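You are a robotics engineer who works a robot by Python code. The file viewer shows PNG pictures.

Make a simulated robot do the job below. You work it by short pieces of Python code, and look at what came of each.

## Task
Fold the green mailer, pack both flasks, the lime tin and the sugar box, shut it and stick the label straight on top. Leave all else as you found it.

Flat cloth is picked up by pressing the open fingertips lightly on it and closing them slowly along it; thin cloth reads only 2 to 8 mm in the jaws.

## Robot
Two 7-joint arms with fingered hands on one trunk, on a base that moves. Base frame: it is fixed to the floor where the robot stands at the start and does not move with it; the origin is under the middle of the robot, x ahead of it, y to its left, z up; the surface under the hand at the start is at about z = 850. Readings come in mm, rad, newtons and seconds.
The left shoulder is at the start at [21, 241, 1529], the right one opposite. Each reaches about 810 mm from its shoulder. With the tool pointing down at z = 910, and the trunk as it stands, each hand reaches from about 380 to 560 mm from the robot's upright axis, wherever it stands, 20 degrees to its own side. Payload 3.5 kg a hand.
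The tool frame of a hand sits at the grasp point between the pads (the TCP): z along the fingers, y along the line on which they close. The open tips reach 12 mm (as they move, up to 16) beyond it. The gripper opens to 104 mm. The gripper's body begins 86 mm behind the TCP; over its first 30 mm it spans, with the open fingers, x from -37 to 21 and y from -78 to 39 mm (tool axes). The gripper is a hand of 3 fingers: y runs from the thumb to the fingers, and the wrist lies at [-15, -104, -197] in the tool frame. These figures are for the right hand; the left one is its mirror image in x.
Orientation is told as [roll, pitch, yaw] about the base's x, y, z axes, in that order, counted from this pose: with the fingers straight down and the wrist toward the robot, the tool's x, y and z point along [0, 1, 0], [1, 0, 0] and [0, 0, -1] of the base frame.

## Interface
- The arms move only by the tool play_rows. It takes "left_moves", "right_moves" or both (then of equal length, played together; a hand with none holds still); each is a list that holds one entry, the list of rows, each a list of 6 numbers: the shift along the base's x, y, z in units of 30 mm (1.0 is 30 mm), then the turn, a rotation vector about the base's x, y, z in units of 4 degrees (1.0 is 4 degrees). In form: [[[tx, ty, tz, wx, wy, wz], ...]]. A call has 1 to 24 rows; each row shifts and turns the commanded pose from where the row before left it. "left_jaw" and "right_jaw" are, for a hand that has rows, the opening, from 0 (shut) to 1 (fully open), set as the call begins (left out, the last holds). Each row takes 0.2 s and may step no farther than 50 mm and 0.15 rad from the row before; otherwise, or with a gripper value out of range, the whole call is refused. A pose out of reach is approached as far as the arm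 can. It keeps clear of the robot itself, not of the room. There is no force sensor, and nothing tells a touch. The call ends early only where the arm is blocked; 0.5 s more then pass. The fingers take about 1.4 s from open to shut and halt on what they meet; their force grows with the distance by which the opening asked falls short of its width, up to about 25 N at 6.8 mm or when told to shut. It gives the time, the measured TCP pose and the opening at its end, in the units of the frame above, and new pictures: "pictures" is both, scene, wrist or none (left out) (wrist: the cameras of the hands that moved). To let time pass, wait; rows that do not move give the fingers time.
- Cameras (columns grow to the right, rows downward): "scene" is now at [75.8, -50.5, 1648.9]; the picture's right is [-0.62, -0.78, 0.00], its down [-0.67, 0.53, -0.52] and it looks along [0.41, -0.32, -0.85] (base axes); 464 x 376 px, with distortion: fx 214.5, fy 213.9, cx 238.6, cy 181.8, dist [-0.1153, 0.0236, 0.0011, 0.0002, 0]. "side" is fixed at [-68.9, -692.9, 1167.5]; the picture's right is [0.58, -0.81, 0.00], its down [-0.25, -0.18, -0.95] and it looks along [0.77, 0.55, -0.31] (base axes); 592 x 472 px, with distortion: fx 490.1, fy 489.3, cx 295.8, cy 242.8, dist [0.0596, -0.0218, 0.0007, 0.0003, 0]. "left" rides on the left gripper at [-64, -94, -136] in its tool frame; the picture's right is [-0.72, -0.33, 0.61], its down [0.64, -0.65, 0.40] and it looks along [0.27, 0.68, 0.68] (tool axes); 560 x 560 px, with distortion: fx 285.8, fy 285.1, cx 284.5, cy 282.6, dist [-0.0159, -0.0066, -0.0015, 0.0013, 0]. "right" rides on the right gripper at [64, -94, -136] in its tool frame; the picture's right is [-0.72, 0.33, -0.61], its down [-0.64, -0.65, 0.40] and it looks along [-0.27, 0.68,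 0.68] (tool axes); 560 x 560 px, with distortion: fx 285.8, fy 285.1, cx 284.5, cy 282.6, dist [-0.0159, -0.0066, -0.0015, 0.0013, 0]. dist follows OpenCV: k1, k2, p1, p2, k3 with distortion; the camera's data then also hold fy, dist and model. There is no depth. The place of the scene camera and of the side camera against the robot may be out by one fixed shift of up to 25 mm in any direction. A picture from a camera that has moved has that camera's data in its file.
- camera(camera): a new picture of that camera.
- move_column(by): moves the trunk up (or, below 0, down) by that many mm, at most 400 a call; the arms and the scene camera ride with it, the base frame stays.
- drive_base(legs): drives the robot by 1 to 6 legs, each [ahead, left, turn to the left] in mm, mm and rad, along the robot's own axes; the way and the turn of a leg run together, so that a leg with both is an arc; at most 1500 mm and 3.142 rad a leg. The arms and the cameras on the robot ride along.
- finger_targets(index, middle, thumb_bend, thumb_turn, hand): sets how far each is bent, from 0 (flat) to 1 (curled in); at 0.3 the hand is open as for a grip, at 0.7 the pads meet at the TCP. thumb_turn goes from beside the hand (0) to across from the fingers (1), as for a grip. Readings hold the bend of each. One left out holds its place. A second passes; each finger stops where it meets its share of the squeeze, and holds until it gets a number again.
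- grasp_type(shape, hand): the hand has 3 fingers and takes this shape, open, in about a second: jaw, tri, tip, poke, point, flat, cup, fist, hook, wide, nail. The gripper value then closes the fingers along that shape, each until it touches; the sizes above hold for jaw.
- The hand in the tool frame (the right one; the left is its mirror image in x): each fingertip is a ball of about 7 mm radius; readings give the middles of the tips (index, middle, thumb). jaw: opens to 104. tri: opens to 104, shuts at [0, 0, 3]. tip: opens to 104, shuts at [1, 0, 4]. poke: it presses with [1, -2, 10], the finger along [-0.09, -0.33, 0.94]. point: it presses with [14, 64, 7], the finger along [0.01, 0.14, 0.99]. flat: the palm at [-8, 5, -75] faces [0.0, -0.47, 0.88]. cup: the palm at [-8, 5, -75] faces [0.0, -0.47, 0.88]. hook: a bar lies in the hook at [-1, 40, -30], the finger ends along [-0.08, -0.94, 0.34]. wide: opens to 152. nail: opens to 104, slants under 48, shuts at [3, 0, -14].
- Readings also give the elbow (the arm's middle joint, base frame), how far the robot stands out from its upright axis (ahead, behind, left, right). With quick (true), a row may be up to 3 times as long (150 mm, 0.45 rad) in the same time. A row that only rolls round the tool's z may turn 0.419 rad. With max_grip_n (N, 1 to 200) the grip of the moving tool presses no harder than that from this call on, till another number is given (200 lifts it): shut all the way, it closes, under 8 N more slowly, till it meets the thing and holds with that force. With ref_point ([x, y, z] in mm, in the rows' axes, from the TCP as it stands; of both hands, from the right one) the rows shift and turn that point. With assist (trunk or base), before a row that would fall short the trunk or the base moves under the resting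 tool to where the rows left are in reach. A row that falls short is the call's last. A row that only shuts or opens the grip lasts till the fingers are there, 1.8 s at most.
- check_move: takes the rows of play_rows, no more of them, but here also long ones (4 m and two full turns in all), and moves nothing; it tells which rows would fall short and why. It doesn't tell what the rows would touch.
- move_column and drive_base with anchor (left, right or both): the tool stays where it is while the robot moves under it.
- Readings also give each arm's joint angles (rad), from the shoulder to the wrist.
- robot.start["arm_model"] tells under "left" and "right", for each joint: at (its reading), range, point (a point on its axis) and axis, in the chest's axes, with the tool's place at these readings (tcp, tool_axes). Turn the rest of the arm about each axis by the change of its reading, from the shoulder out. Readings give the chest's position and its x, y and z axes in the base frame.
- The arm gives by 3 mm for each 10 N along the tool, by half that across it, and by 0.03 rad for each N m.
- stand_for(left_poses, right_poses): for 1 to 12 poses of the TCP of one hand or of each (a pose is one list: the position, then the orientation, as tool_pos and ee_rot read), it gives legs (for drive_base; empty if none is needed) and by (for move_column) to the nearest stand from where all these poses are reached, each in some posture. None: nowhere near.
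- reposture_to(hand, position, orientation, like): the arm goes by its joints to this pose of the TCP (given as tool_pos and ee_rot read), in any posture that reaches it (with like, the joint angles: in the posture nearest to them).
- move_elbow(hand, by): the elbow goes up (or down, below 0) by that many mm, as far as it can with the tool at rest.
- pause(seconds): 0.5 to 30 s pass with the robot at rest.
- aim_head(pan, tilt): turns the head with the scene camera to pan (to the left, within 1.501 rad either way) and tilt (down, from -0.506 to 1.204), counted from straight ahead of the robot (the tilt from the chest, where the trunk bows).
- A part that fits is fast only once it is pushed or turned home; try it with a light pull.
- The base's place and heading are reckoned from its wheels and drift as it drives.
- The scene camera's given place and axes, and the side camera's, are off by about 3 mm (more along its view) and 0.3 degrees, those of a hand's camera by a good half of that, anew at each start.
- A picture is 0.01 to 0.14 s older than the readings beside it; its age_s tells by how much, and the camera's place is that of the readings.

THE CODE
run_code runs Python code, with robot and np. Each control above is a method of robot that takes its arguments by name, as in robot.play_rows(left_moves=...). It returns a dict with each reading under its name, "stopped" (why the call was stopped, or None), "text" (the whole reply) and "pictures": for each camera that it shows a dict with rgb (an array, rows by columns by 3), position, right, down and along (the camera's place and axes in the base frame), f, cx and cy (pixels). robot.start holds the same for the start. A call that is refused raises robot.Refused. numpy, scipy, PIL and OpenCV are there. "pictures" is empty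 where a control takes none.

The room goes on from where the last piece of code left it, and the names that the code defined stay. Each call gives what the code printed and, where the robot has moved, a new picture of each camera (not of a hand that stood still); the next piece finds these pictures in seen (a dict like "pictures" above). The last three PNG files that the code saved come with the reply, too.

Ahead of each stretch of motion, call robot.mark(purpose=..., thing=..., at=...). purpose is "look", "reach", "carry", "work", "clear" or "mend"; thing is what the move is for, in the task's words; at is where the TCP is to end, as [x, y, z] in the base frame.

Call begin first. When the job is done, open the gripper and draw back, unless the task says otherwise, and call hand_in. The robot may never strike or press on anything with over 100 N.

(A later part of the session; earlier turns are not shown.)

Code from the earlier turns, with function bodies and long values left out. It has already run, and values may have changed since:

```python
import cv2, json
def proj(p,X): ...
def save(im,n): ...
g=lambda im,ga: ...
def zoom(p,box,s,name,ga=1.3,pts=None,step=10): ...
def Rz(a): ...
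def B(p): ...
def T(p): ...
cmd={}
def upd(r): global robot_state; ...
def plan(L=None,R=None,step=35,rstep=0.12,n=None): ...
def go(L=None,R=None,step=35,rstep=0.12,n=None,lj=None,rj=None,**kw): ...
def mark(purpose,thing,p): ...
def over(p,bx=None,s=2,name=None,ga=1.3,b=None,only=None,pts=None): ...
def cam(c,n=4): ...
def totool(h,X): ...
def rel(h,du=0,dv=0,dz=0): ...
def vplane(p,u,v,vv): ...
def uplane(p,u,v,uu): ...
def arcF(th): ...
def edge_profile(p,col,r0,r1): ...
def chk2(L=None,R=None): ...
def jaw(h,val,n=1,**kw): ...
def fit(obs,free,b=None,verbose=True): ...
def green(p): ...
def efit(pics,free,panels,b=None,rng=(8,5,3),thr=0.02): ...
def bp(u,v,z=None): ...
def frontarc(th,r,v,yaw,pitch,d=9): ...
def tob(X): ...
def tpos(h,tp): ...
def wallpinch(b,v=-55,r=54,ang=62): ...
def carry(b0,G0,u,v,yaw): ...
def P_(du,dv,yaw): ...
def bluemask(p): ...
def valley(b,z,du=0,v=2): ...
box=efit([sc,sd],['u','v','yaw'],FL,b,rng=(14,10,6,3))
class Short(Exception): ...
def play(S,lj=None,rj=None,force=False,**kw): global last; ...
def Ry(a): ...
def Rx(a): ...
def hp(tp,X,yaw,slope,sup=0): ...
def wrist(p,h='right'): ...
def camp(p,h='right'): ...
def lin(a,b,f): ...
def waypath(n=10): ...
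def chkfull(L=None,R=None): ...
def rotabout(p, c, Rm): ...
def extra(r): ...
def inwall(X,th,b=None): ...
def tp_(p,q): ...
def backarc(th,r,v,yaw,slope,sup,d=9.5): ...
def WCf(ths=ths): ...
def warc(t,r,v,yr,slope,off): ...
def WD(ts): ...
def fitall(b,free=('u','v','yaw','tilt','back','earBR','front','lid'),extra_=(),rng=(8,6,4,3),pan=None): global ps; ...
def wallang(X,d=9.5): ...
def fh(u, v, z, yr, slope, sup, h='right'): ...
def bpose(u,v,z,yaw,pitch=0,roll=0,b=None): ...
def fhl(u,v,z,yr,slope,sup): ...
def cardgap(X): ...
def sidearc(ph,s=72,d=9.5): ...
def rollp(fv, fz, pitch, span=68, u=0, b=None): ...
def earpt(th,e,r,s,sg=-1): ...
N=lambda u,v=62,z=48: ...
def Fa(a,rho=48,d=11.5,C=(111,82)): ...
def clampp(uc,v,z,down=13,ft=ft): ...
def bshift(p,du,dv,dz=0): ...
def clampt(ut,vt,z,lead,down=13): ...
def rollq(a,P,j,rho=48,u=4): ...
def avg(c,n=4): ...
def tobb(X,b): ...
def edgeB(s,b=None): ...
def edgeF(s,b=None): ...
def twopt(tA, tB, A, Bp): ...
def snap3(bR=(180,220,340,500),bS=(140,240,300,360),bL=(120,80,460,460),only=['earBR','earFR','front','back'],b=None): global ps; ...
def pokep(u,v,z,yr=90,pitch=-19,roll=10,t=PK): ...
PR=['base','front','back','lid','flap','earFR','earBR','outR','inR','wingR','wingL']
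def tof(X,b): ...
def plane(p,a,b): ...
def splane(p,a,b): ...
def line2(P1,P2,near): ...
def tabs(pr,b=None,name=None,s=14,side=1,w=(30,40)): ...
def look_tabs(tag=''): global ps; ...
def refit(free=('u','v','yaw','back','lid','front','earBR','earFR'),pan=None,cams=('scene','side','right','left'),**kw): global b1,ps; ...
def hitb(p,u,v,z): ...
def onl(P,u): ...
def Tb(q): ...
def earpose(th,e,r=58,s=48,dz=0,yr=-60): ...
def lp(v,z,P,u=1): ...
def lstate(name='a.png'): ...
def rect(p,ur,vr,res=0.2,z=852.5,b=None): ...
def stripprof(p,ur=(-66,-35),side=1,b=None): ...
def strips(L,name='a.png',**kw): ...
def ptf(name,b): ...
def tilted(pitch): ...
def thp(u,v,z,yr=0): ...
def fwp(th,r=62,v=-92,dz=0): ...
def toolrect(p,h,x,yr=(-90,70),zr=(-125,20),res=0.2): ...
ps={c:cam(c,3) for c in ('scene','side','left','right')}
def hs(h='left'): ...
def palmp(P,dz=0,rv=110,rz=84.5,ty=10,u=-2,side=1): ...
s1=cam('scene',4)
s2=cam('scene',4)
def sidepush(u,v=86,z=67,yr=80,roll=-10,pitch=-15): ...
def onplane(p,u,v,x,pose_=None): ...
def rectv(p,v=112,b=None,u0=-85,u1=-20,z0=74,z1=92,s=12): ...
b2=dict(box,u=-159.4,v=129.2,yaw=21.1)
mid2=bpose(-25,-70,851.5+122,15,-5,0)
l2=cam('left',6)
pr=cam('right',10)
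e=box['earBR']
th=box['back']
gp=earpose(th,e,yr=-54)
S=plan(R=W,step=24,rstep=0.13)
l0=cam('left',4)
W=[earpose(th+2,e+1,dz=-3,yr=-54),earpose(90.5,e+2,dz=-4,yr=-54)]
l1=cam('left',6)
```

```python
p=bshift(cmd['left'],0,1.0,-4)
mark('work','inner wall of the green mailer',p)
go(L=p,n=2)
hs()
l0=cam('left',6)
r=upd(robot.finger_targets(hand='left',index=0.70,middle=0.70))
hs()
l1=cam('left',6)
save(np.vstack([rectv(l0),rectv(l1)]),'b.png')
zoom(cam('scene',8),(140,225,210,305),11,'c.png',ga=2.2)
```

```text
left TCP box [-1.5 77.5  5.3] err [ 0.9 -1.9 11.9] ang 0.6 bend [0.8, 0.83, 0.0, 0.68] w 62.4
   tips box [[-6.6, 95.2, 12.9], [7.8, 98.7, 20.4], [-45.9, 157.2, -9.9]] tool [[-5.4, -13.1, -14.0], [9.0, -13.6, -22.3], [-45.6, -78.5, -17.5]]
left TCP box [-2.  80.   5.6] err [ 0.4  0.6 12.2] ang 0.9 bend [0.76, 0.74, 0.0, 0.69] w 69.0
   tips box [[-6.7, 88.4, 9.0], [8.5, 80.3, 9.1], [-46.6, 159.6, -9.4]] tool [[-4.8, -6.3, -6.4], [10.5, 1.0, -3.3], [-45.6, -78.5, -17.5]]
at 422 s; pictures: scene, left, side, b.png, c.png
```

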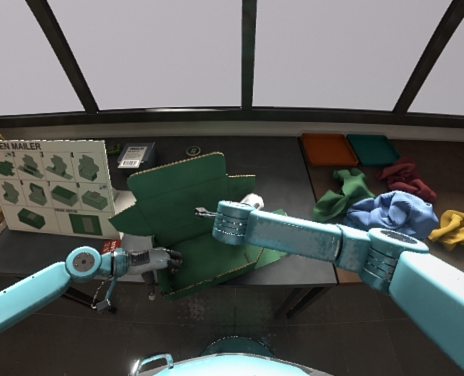

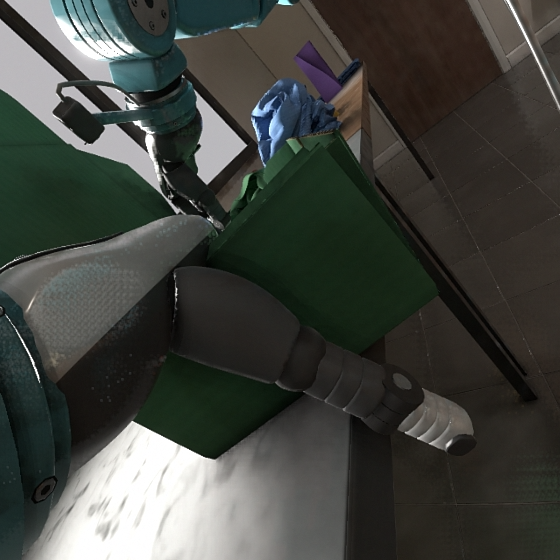

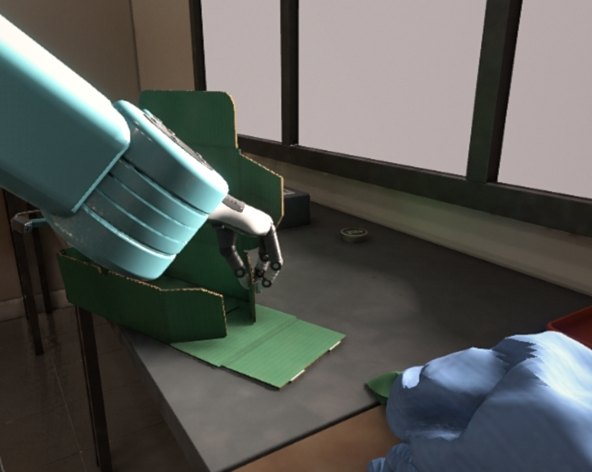

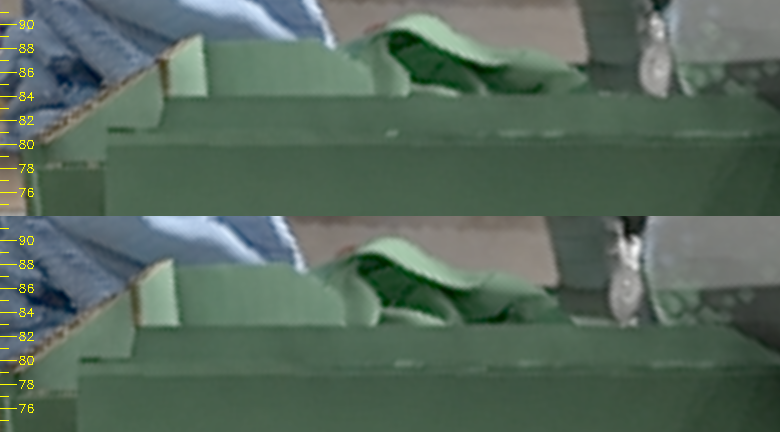

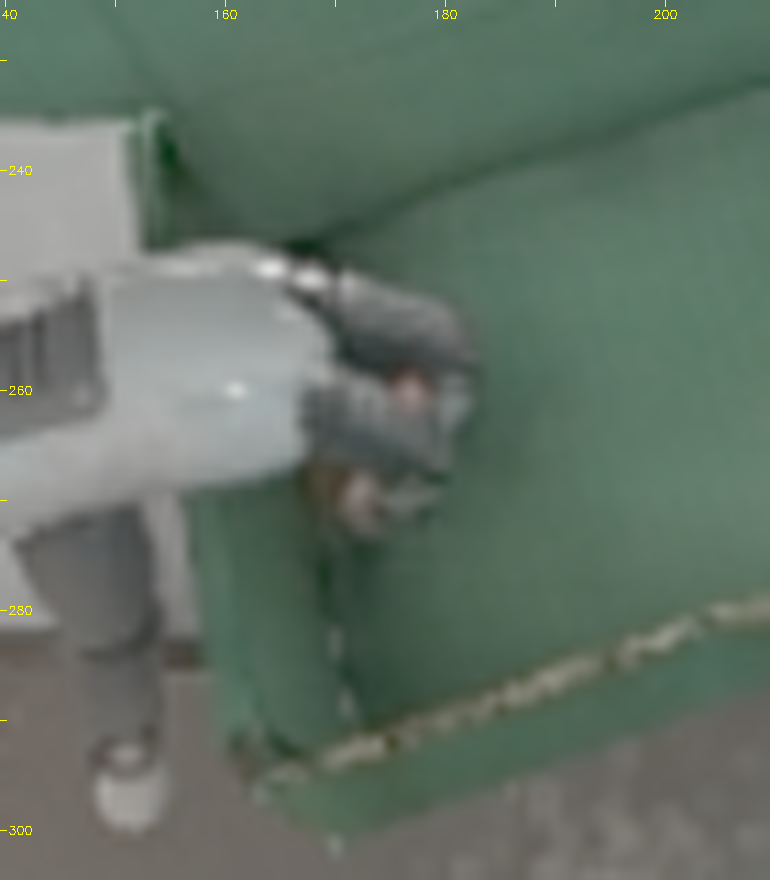

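```python
p=bshift(cmd['left'],0,2,20)
mark('clear','inner wall of the green mailer',p)
go(L=p,n=4)
hs()
l2=cam('left',6)
b_=refit(free=('u','v','yaw','front','back','lid','earBR','earFR'),pan=PR+['outL'],cams=('scene','side','right','left'))
save(np.vstack([rectv(l1),rectv(l2)]),'b.png')
zoom(cam('scene',8),(140,225,210,305),11,'c.png',ga=2.2)
```

```text
left TCP box [-3.  81.8 13.1] err [-0.6  0.4 -0.3] ang 0.2 bend [0.73, 0.7, 0.0, 0.69] w 74.2
   tips box [[-9.0, 82.9, 12.8], [6.9, 73.8, 12.5], [-47.5, 161.3, -2.6]] tool [[-6.0, -1.1, -0.1], [10.0, 7.0, 3.7], [-45.6, -78.5, -17.5]]
{'u': np.float64(-161.6), 'v': np.float64(136.8), 'yaw': np.float64(21.7), 'back': np.float64(87.6), 'lid': np.float64(4.7)} n [274, 304] med 0.73
{'u': np.float64(-162.3), 'v': np.float64(138.3), 'yaw': np.float64(21.9), 'front': np.float64(83.7), 'back': np.float64(89.7), 'lid': np.float64(1.4), 'earBR': np.float64(41.9), 'earFR': np.float64(38.7)} n [243, 260, 46, 101] med 0.57
at 423 s; pictures: scene, left, side, b.png, c.png
```

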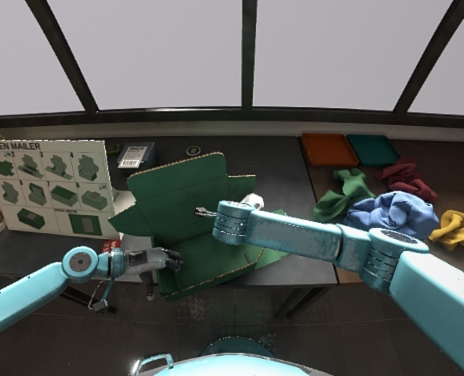

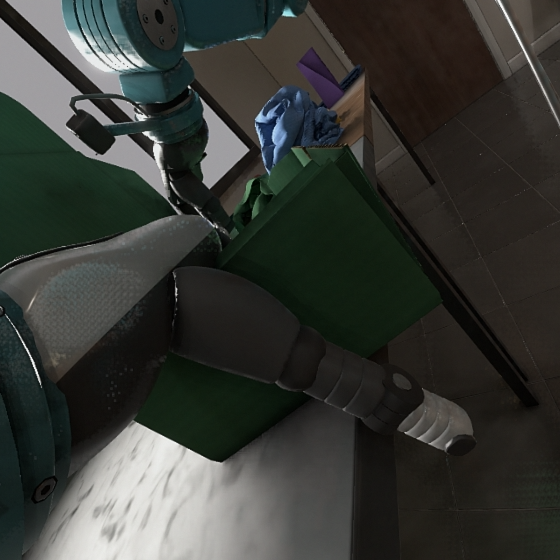

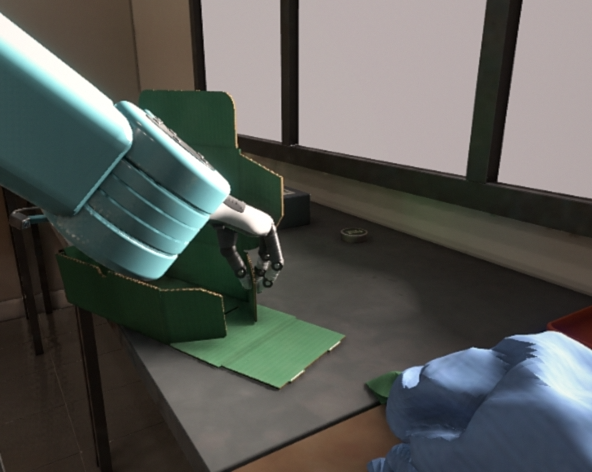

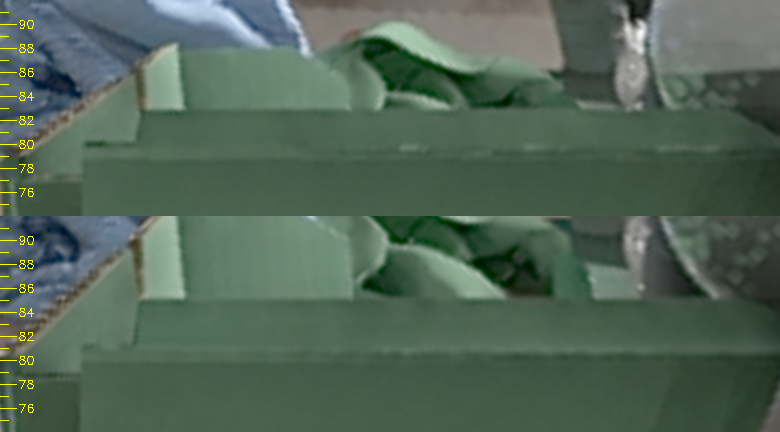

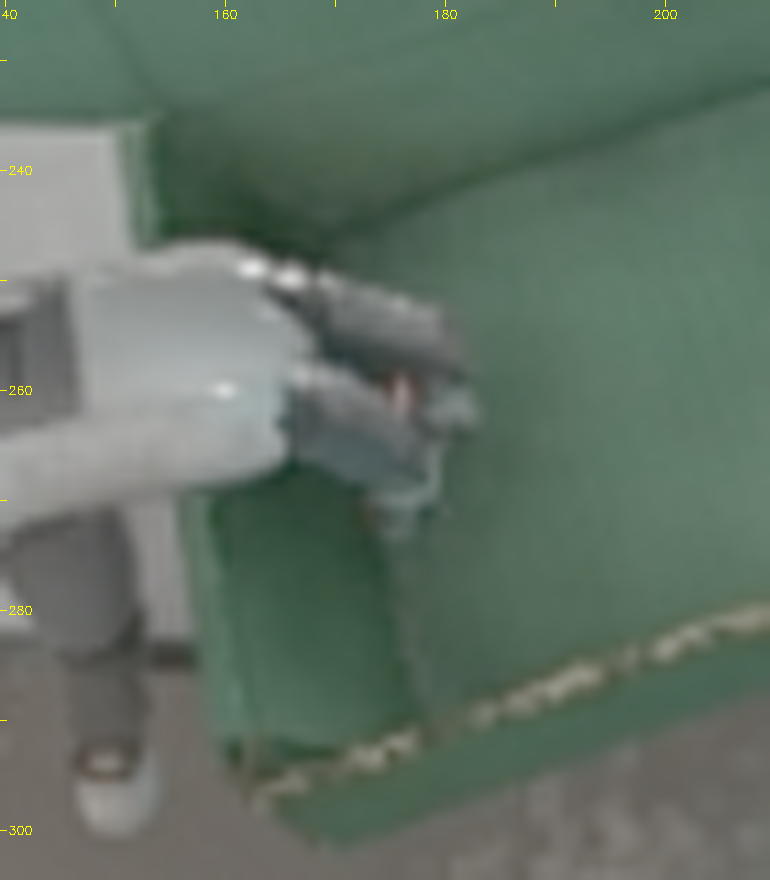

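```python
p=palmp(24,-10,ty=8)
mark('work','inner wall of the green mailer',p)
r=upd(robot.finger_targets(hand='left',index=0.785,middle=0.785))
hs()
go(L=p,n=3,max_grip_n=25)
hs()
r=upd(robot.finger_targets(hand='left',index=0.88,middle=0.88))
hs()
l3=cam('left',6)
b_=refit(free=('u','v','yaw','front','back','lid','earBR','earFR'),pan=PR+['outL'],cams=('scene','side','right','left'))
hs()
save(np.vstack([rectv(l2),rectv(l3)]),'b.png')
s3=cam('scene',10)
zoom(s3,(140,225,210,305),11,'c.png',ga=2.2)
```

```text
left TCP box [-2.5 82.2 13.4] err [-0.5  0.7  0. ] ang 0.3 bend [0.75, 0.78, 0.0, 0.69] w 71.7
   tips box [[-6.8, 87.3, 13.5], [7.3, 95.0, 20.7], [-46.9, 161.8, -2.2]] tool [[-4.4, -4.6, -2.1], [9.5, -8.9, -11.9], [-45.6, -78.5, -17.5]]
left TCP box [-1.8 86.   8.1] err [ 0.2 -1.5  3.9] ang 0.7 bend [0.75, 0.79, 0.0, 0.69] w 71.7
   tips box [[-6.7, 90.4, 9.0], [9.0, 102.1, 13.8], [-47.6, 164.9, -6.8]] tool [[-4.9, -3.7, -2.6], [10.8, -12.5, -11.7], [-45.6, -78.5, -17.5]]
left TCP box [-1.5 85.8  7.9] err [ 0.5 -1.7  3.7] ang 0.5 bend [0.78, 0.81, 0.0, 0.68] w 66.0
   tips box [[-7.2, 98.6, 11.2], [7.4, 102.9, 18.6], [-47.2, 164.7, -7.4]] tool [[-5.7, -10.4, -8.1], [8.9, -11.4, -16.7], [-45.6, -78.5, -17.5]]
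{'u': np.float64(-162.4), 'v': np.float64(137.9), 'yaw': np.float64(20.6), 'back': np.float64(88.1), 'lid': np.float64(4.4)} n [285, 295] med 0.68
{'u': np.float64(-163.2), 'v': np.float64(140.3), 'yaw': np.float64(20.6), 'front': np.float64(83.5), 'back': np.float64(89.5), 'lid': np.float64(2.3), 'earBR': np.float64(40.0), 'earFR': np.float64(38.4)} n [257, 257, 49, 107] med 0.51
left TCP box [-3.3 83.6  7.9] err [ 0.6 -1.7  3.7] ang 0.5 bend [0.78, 0.81, 0.0, 0.68] w 66.0
   tips box [[-9.3, 96.2, 11.2], [5.2, 100.9, 18.6], [-50.8, 161.4, -7.4]] tool [[-5.7, -10.4, -8.1], [8.9, -11.4, -16.7], [-45.6, -78.5, -17.5]]
at 427 s; pictures: scene, left, side, b.png, c.png
```

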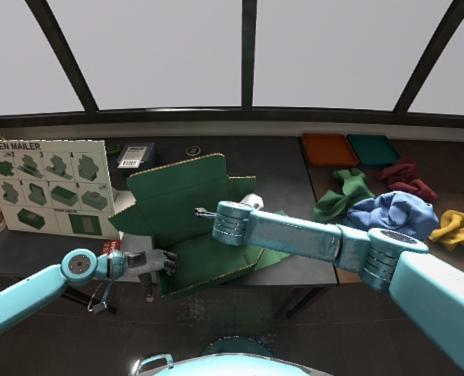

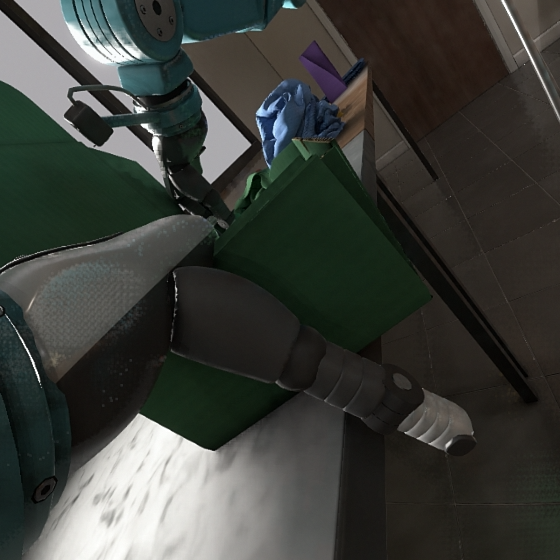

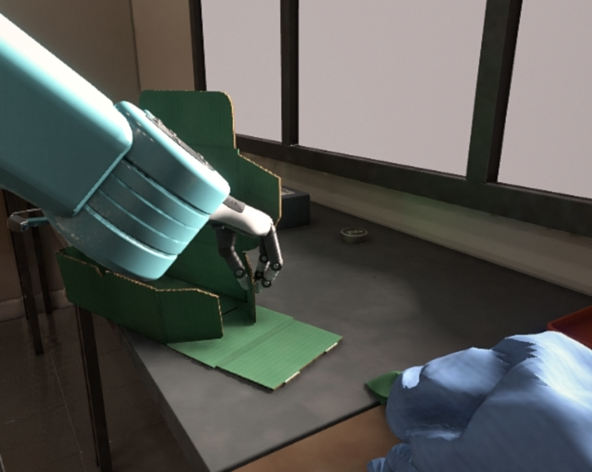

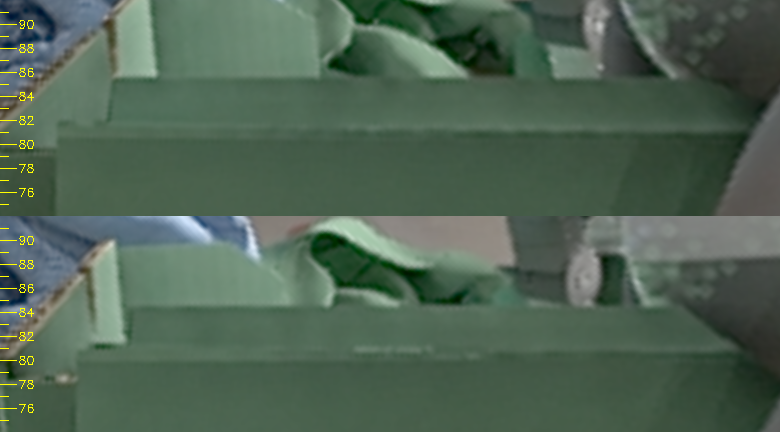

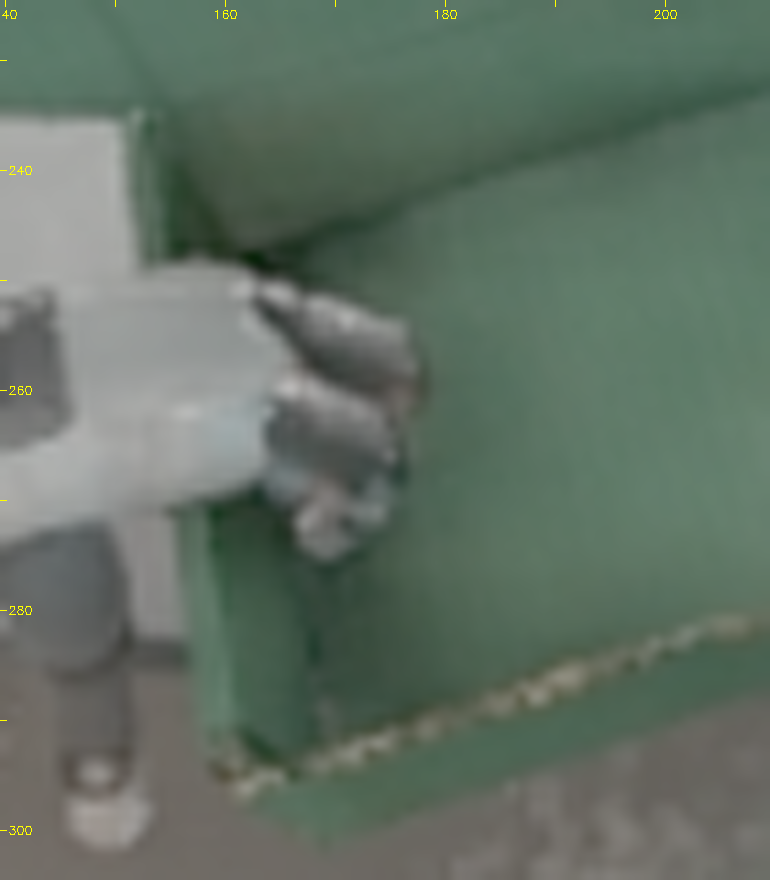

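```python
def rectf(p,b,z=1.0,u0=-100,u1=0,v0=80,v1=135,s=7,ga=2.2,side=1):
    vv,uu=np.meshgrid(np.arange(v1,v0,-1/s),np.arange(u1,u0,-1/s))
    Q=np.stack([uu.ravel(),vv.ravel(),np.full(uu.size,z)],1)@Rz(np.radians(b['yaw'])).T+[b['u'],b['v'],851.5]
    uv=proj(p,B(Q)).astype(np.float32)
    im=cv2.remap(g(p['rgb'],ga),uv[:,0].reshape(uu.shape),uv[:,1].reshape(uu.shape),cv2.INTER_CUBIC).copy()
    im=np.clip((im.astype(float)-60)*2.0,0,255).astype(np.uint8)
    for v in(106.4,111,115):
        x=int((v1-side*v)*s);cv2.line(im,(x,0),(x,25),(255,0,255),1);cv2.line(im,(x,im.shape[0]-25),(x,im.shape[0]),(255,0,255),1)
    for u in(-76.7,-53,-27,27,53):
        y=int((u1-u)*s);cv2.line(im,(0,y),(15,y),(255,0,255),1)
    return im
save(np.hstack([rectf(s1,b2),rectf(s2,b2),rectf(s3,box)]),'a.png')
sc=cam('scene',16);print(tobb(T(sc['position']),box))
```

```text
[-242.01603759  -11.70056853  584.40266452]
at 427 s; pictures: a.png
```

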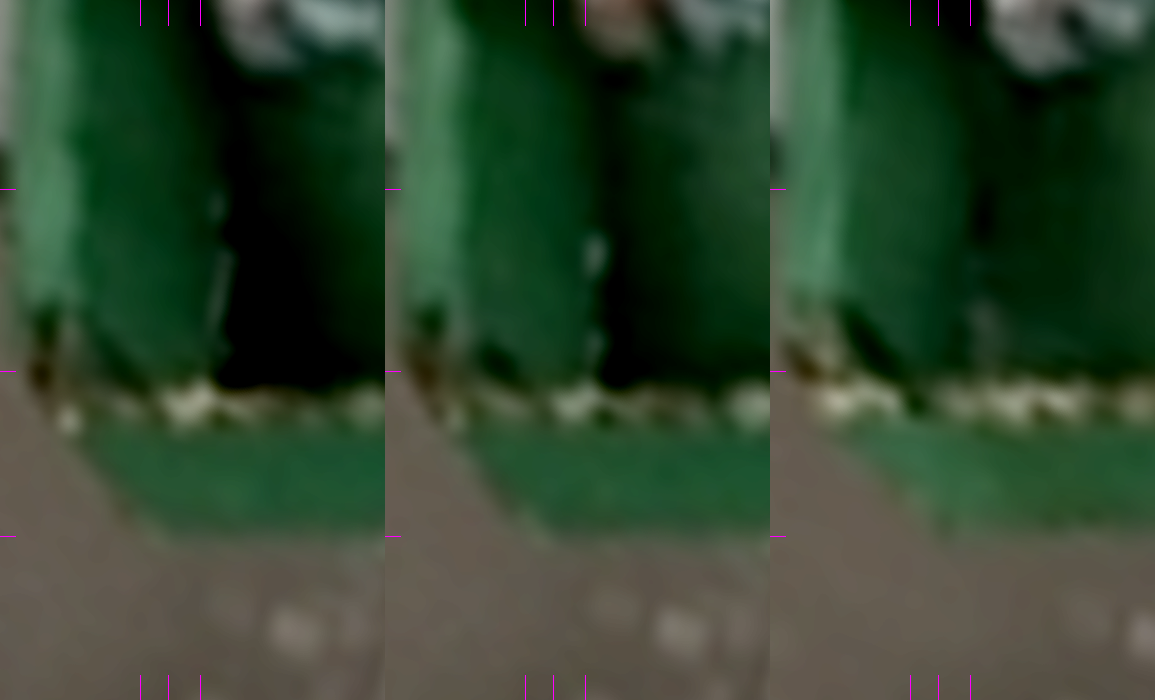

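```python
p=bshift(cmd['left'],0,0,-9)
go(L=p,n=4)
hs()
l4=cam('left',6)
save(np.vstack([rectv(l3),rectv(l4)]),'b.png')
s4=cam('scene',10)
save(np.hstack([rectf(s3,box),rectf(s4,box)]),'a.png')
```

```text
left TCP box [-3.  81.3  6.3] err [ 0.9 -3.9 11.1] ang 0.4 bend [0.78, 0.81, 0.0, 0.68] w 66.0
   tips box [[-9.0, 93.9, 9.6], [5.6, 100.4, 17.0], [-50.6, 159.0, -9.1]] tool [[-5.7, -10.4, -8.1], [9.1, -13.0, -17.4], [-45.6, -78.5, -17.5]]
at 428 s; pictures: scene, side, b.png, a.png
```

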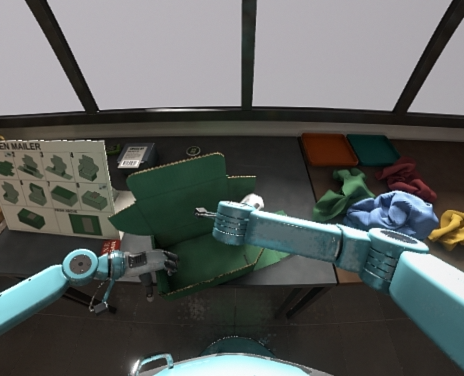

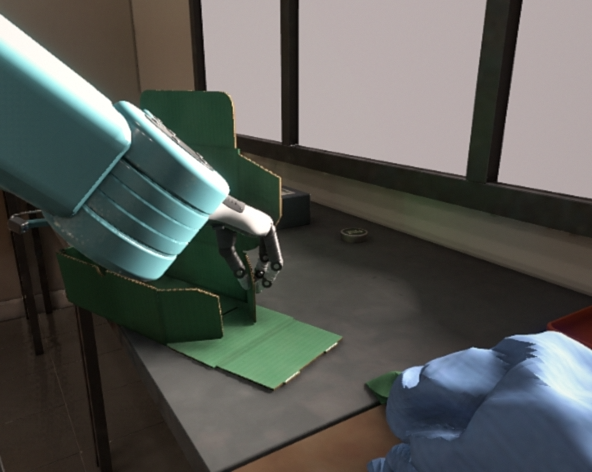

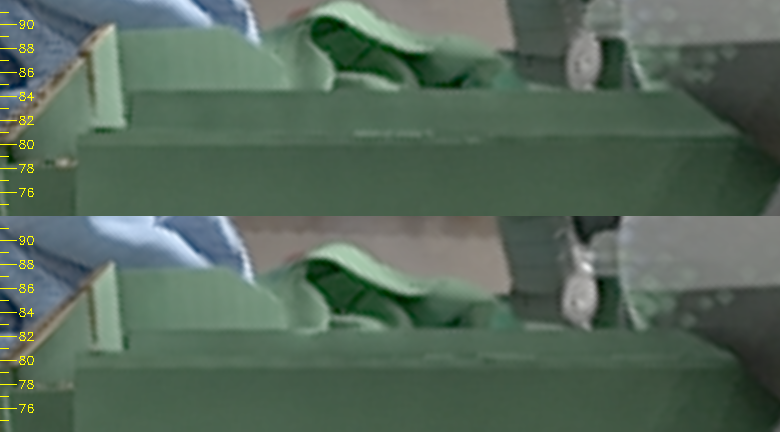

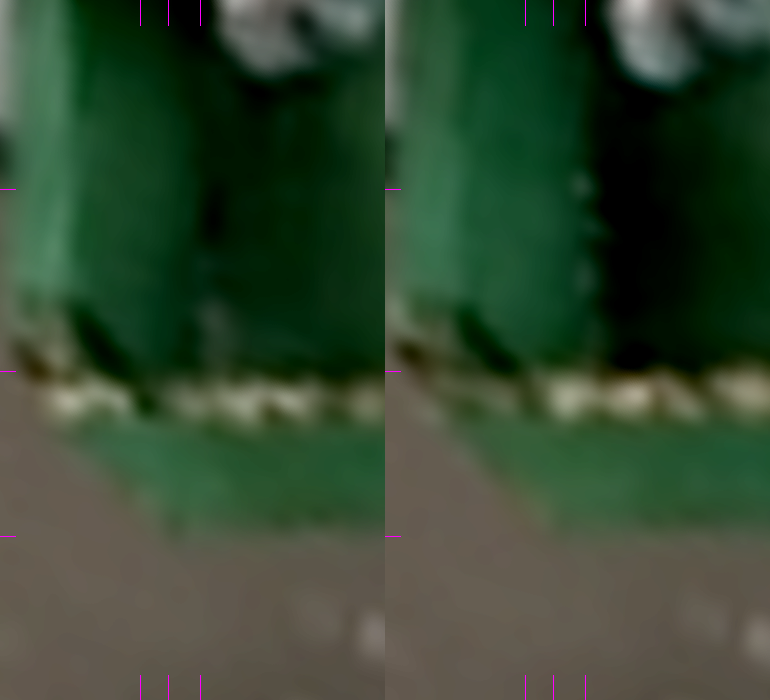

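```python
def level(p,b=None,ret=False):
    im=rectv(p,b=b,u0=-85,u1=-20,z0=76,z1=88,s=20).astype(float)
    return im
c0=cmd['right']
mark('reach','front wall of the green mailer',sidepush(-99))
mid=bpose(-40,-15,851.5+118,45,-8,-2)
S=plan(R=[bshift(c0,0,0,3),bshift(c0,-5,0,28),bshift(c0,-25,8,58),mid],step=28,rstep=0.14)
S['right']=[bshift(c0,0,0,2),bshift(c0,0,0,3)]+S['right']
play(S,rj=0.25)
b_=refit(free=('u','v','yaw','front','back','lid'),pan=PR+['outL'],cams=('scene','side','right','left'),back=84)
hs()
pr=cam('right',8);l5=cam('left',6)
zoom(pr,(135,180,225,290),9,'a.png',ga=2.4)
save(np.vstack([rectv(l4),rectv(l5)]),'b.png')
```

```text
{'u': np.float64(-162.4), 'v': np.float64(138.2), 'yaw': np.float64(20.6), 'back': np.float64(85.8), 'lid': np.float64(3.8)} n [302, 312] med 0.67
{'u': np.float64(-163.2), 'v': np.float64(139.5), 'yaw': np.float64(20.7), 'front': np.float64(83.8), 'back': np.float64(85.0), 'lid': np.float64(4.5)} n [258, 271, 172, 107] med 0.62
left TCP box [-2.4 82.2  5.9] err [ 1.  -3.7 10.7] ang 0.7 bend [0.79, 0.81, 0.0, 0.68] w 63.9
   tips box [[-7.8, 97.1, 11.2], [6.2, 101.3, 16.7], [-50.0, 160.0, -9.3]] tool [[-5.0, -11.7, -10.8], [9.1, -13.0, -17.4], [-45.6, -78.5, -17.5]]
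at 432 s; pictures: scene, right, side, a.png, b.png
```

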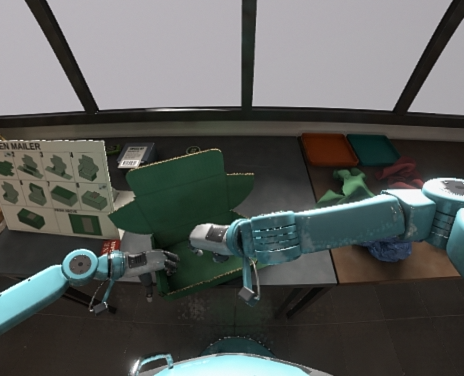

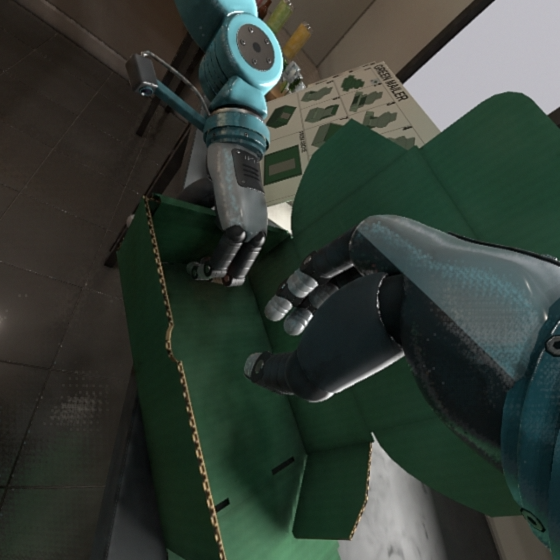

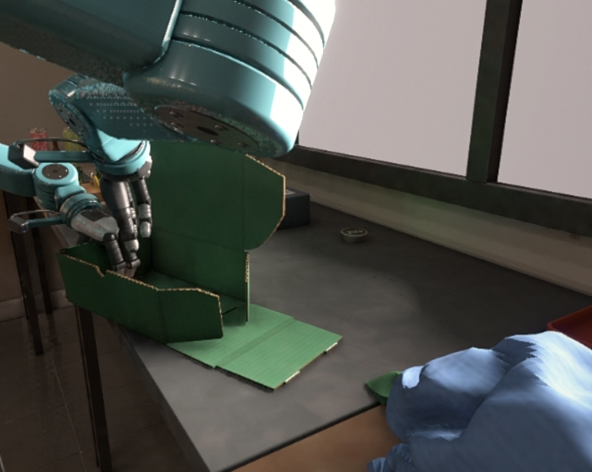

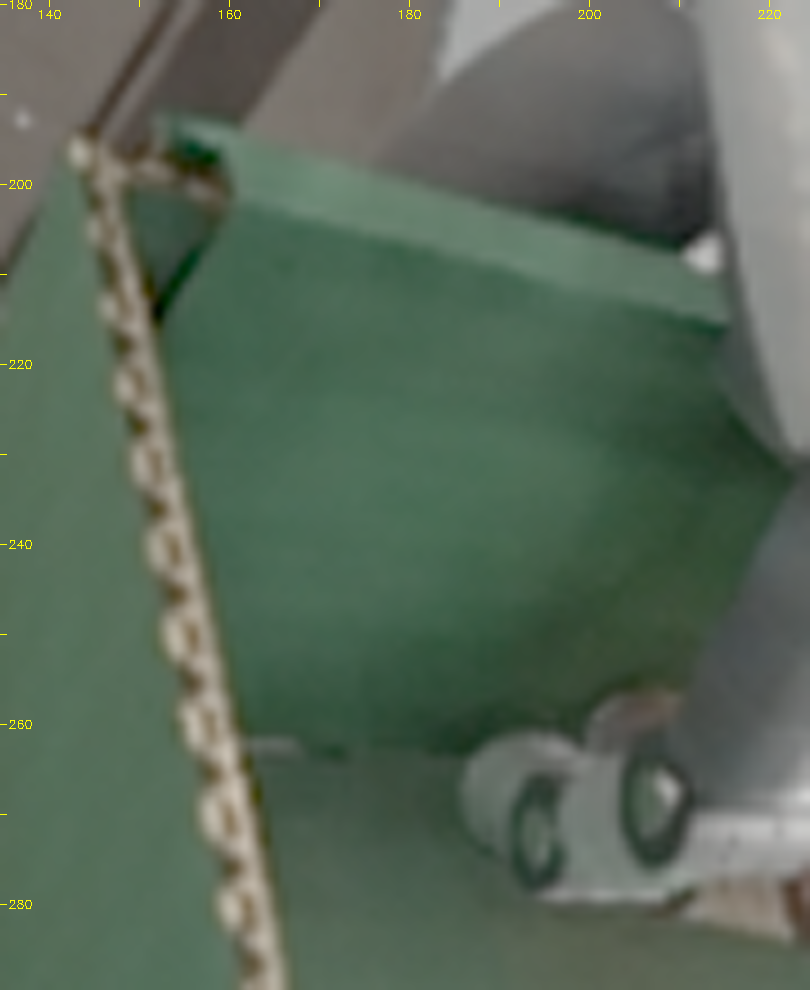

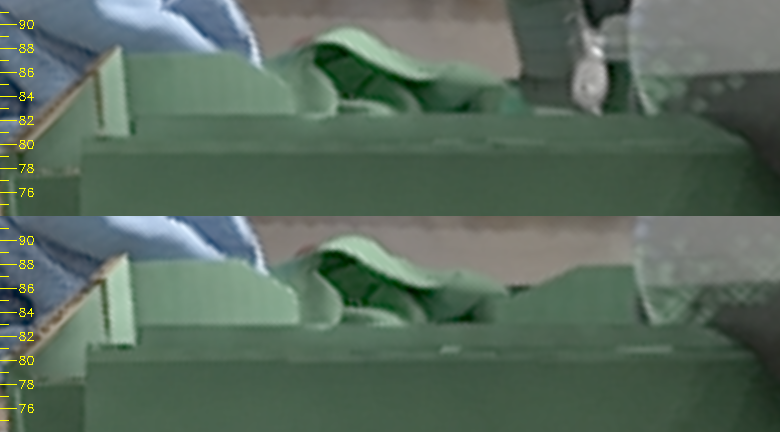

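```python
W2=[sidepush(-100,58,108,72,-6,-13),sidepush(-102,80,84),sidepush(-97,86,67)]
go(R=W2,step=25,rj=0.0,max_grip_n=25)
mark('work','front wall of the green mailer',sidepush(-83))
go(R=sidepush(-83),n=4)
hs('right');hs()
l6=cam('left',6)
b_=refit(free=('u','v','yaw','front','back','lid'),pan=PR+['outL'],cams=('scene','side','right','left'),front=89)
save(np.vstack([rectv(l5),rectv(l6)]),'b.png')
```

```text
right TCP box [-95.9  79.4  66.7] err [-0.4 -1.9 -0.6] ang 0.5 bend [0.7, 0.72, 0.7, 1.0] w 0.1
   tips box [[-99.1, 85.9, 63.5], [-85.3, 78.8, 66.0], [-94.2, 78.2, 64.3]] tool [[5.0, 4.8, 3.8], [-10.2, 1.0, 2.9], [-1.5, -1.5, 2.4]]
left TCP box [-2.4 82.3  5.8] err [ 1.  -3.6 10.6] ang 0.7 bend [0.79, 0.81, 0.0, 0.68] w 63.9
   tips box [[-7.7, 97.2, 11.1], [6.3, 101.4, 16.6], [-49.9, 160.1, -9.3]] tool [[-5.0, -11.7, -10.8], [9.1, -13.0, -17.4], [-45.6, -78.5, -17.5]]
{'u': np.float64(-163.1), 'v': np.float64(139.1), 'yaw': np.float64(20.9), 'back': np.float64(85.1), 'lid': np.float64(4.5)} n [179, 260] med 0.72
{'u': np.float64(-164.6), 'v': np.float64(139.9), 'yaw': np.float64(21.1), 'front': np.float64(89.5), 'back': np.float64(84.8), 'lid': np.float64(4.6)} n [145, 229, 48, 87] med 0.48
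at 436 s; pictures: scene, right, side, b.png
```

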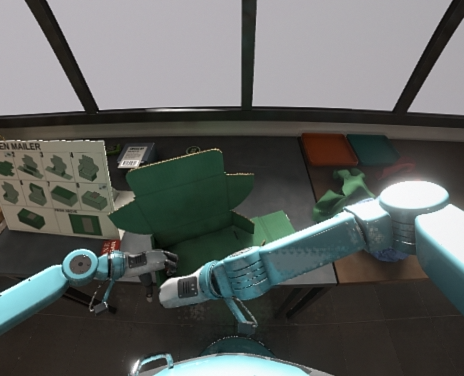

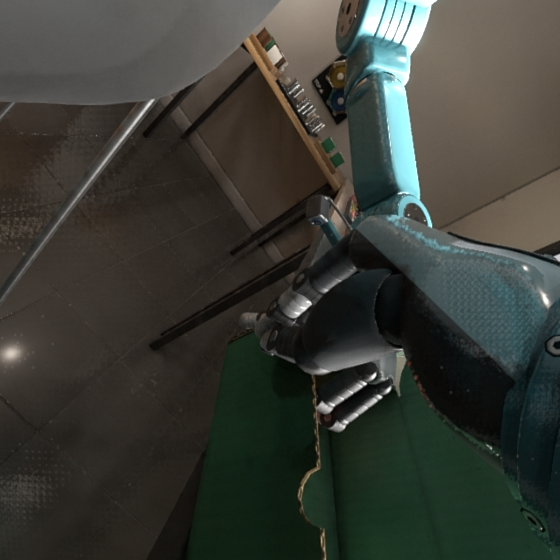

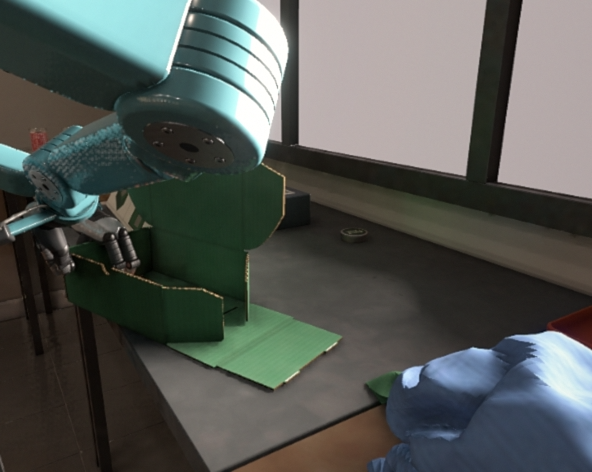

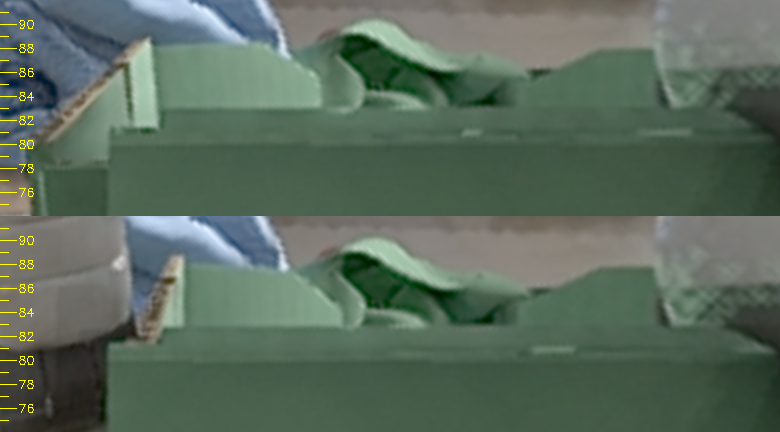

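```python
r=upd(robot.finger_targets(hand='left',index=0.76,middle=0.76))
hs();l7=cam('left',4)
pL_=bshift(cmd['left'],0,0,19)
mark('clear','inner wall of the green mailer',pL_)
go(L=pL_,R=sidepush(-99,84,70),n=4)
hs();l8=cam('left',6)
b_=refit(free=('u','v','yaw','front','back','lid'),pan=PR+['outL'],cams=('scene','side','right','left'),front=86)
save(np.vstack([rectv(l7),rectv(l8)]),'b.png')
zoom(cam('scene',8),(130,215,210,305),10,'c.png',ga=2.2)
```

```text
left TCP box [-1.4 85.3  6. ] err [ 0.2  0.1 10.8] ang 0.9 bend [0.77, 0.77, 0.0, 0.69] w 68.5
   tips box [[-6.2, 94.5, 9.8], [8.9, 95.4, 9.6], [-48.5, 163.5, -8.8]] tool [[-4.6, -7.1, -7.2], [10.5, -7.7, -7.2], [-45.6, -78.5, -17.5]]
left TCP box [-3.4 83.2 14.1] err [-1.7 -1.9 -0.1] ang 0.2 bend [0.76, 0.76, 0.0, 0.69] w 70.0
   tips box [[-8.6, 90.7, 16.3], [6.0, 91.4, 19.5], [-50.3, 161.3, -1.7]] tool [[-5.1, -6.0, -5.1], [9.5, -5.1, -8.2], [-45.6, -78.5, -17.5]]
{'u': np.float64(-162.9), 'v': np.float64(139.4), 'yaw': np.float64(20.7), 'back': np.float64(87.1), 'lid': np.float64(1.7)} n [201, 283] med 0.85
{'u': np.float64(-164.8), 'v': np.float64(140.5), 'yaw': np.float64(21.1), 'front': np.float64(89.8), 'back': np.float64(84.4), 'lid': np.float64(5.1)} n [163, 250, 55, 107] med 0.53
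at 444 s; pictures: scene, right, left, side, b.png, c.png
```

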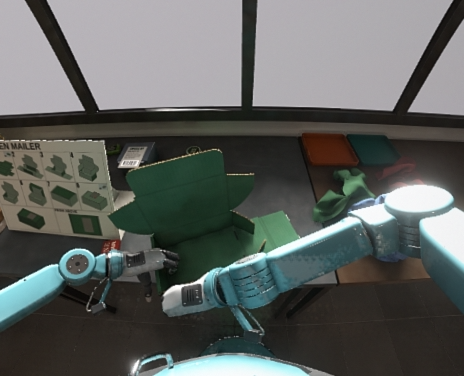

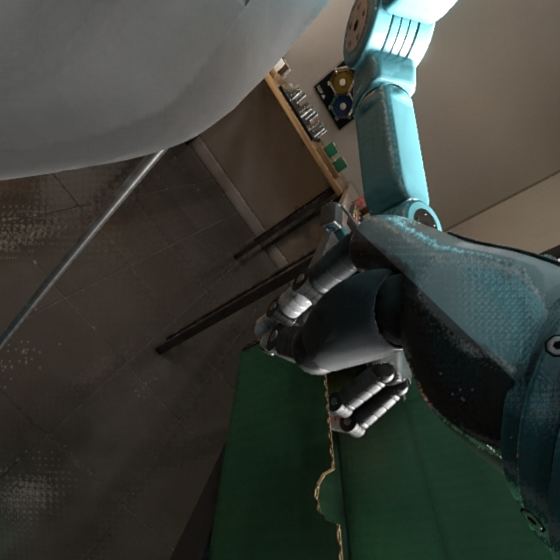

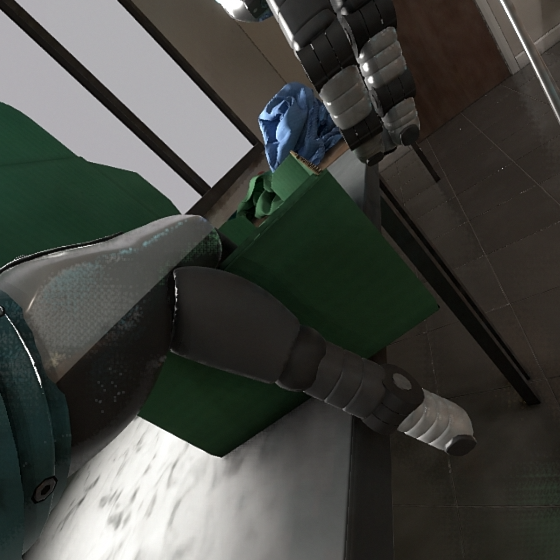

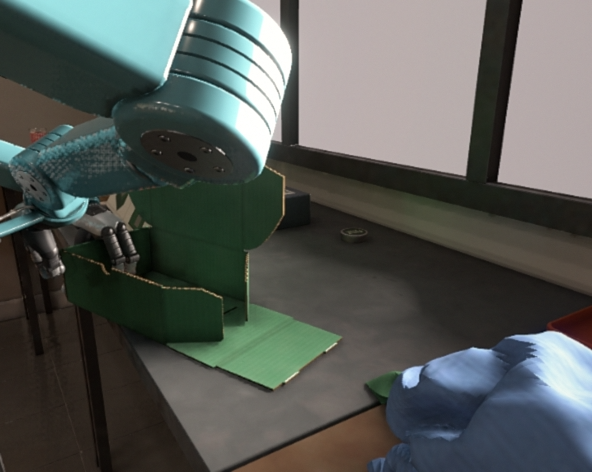

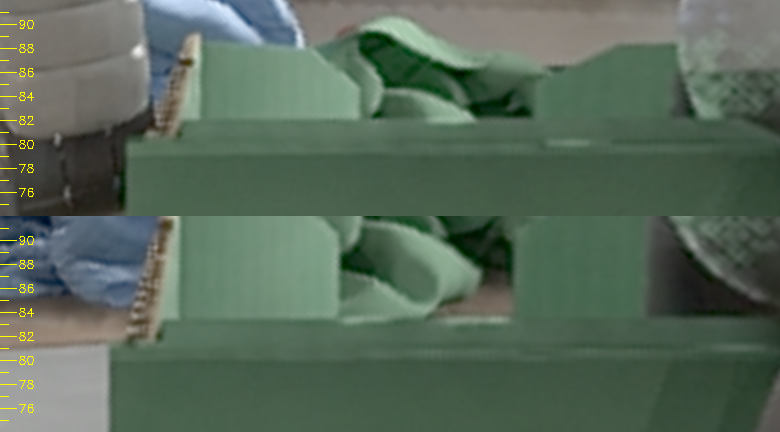

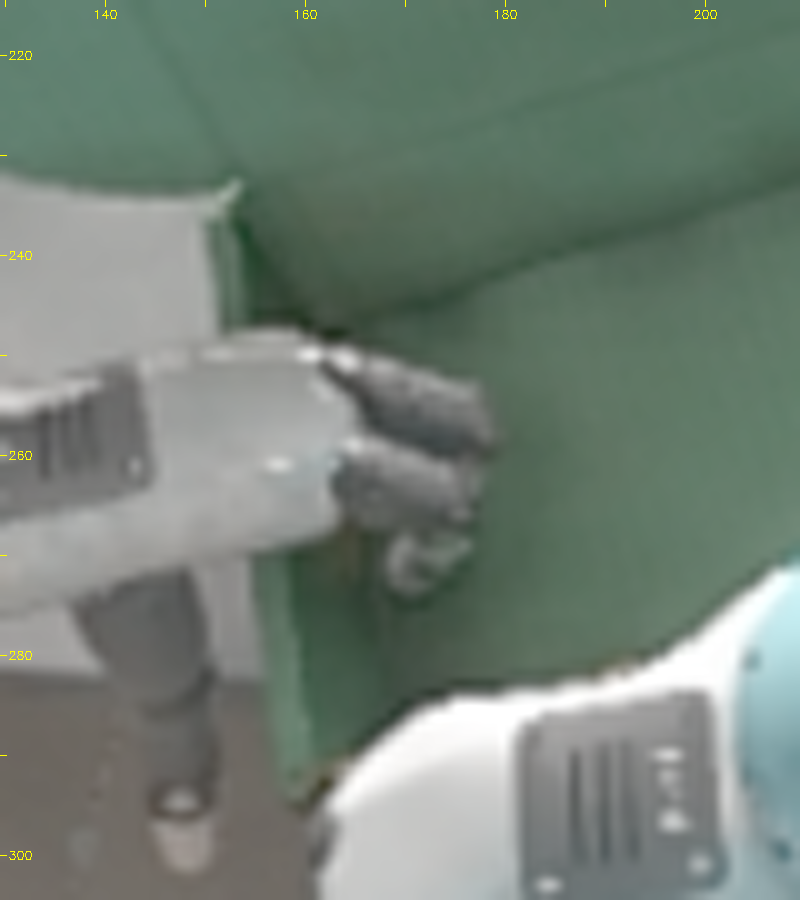

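```python
box.update(rollL=90,inL=90)
b_=refit(free=('u','v','yaw','front','back','lid','earBR','earFR'),pan=PR+['outL'],cams=('scene','side'),earBR=45)
over(ps['side'],(0,80,400,420),3,'a.png',only=PR+['outL'])
sw=lambda v,z=63,u=-2: bpose(u,v,851.5+z,0)
W=[sidepush(-104,62,104,72,-6,-13),bpose(-60,-60,851.5+120,35,-6,-2),sw(-168,112),sw(-168),sw(-100),sw(-62)]
S=plan(R=W,step=32,rstep=0.14);print(len(S['right']),chkfull(R=S['right'][:24]))
```

```text
{'u': np.float64(-163.4), 'v': np.float64(139.2), 'yaw': np.float64(20.9), 'back': np.float64(87.3), 'lid': np.float64(1.3)} n [199, 290] med 0.73
{'u': np.float64(-163.6), 'v': np.float64(139.4), 'yaw': np.float64(20.9), 'front': np.float64(95.1), 'back': np.float64(86.4), 'lid': np.float64(2.6), 'earBR': np.float64(50.6), 'earFR': np.float64(43.3)} n [179, 246] med 0.51
16 every row is in reach
at 448 s; pictures: scene, side, a.png
```

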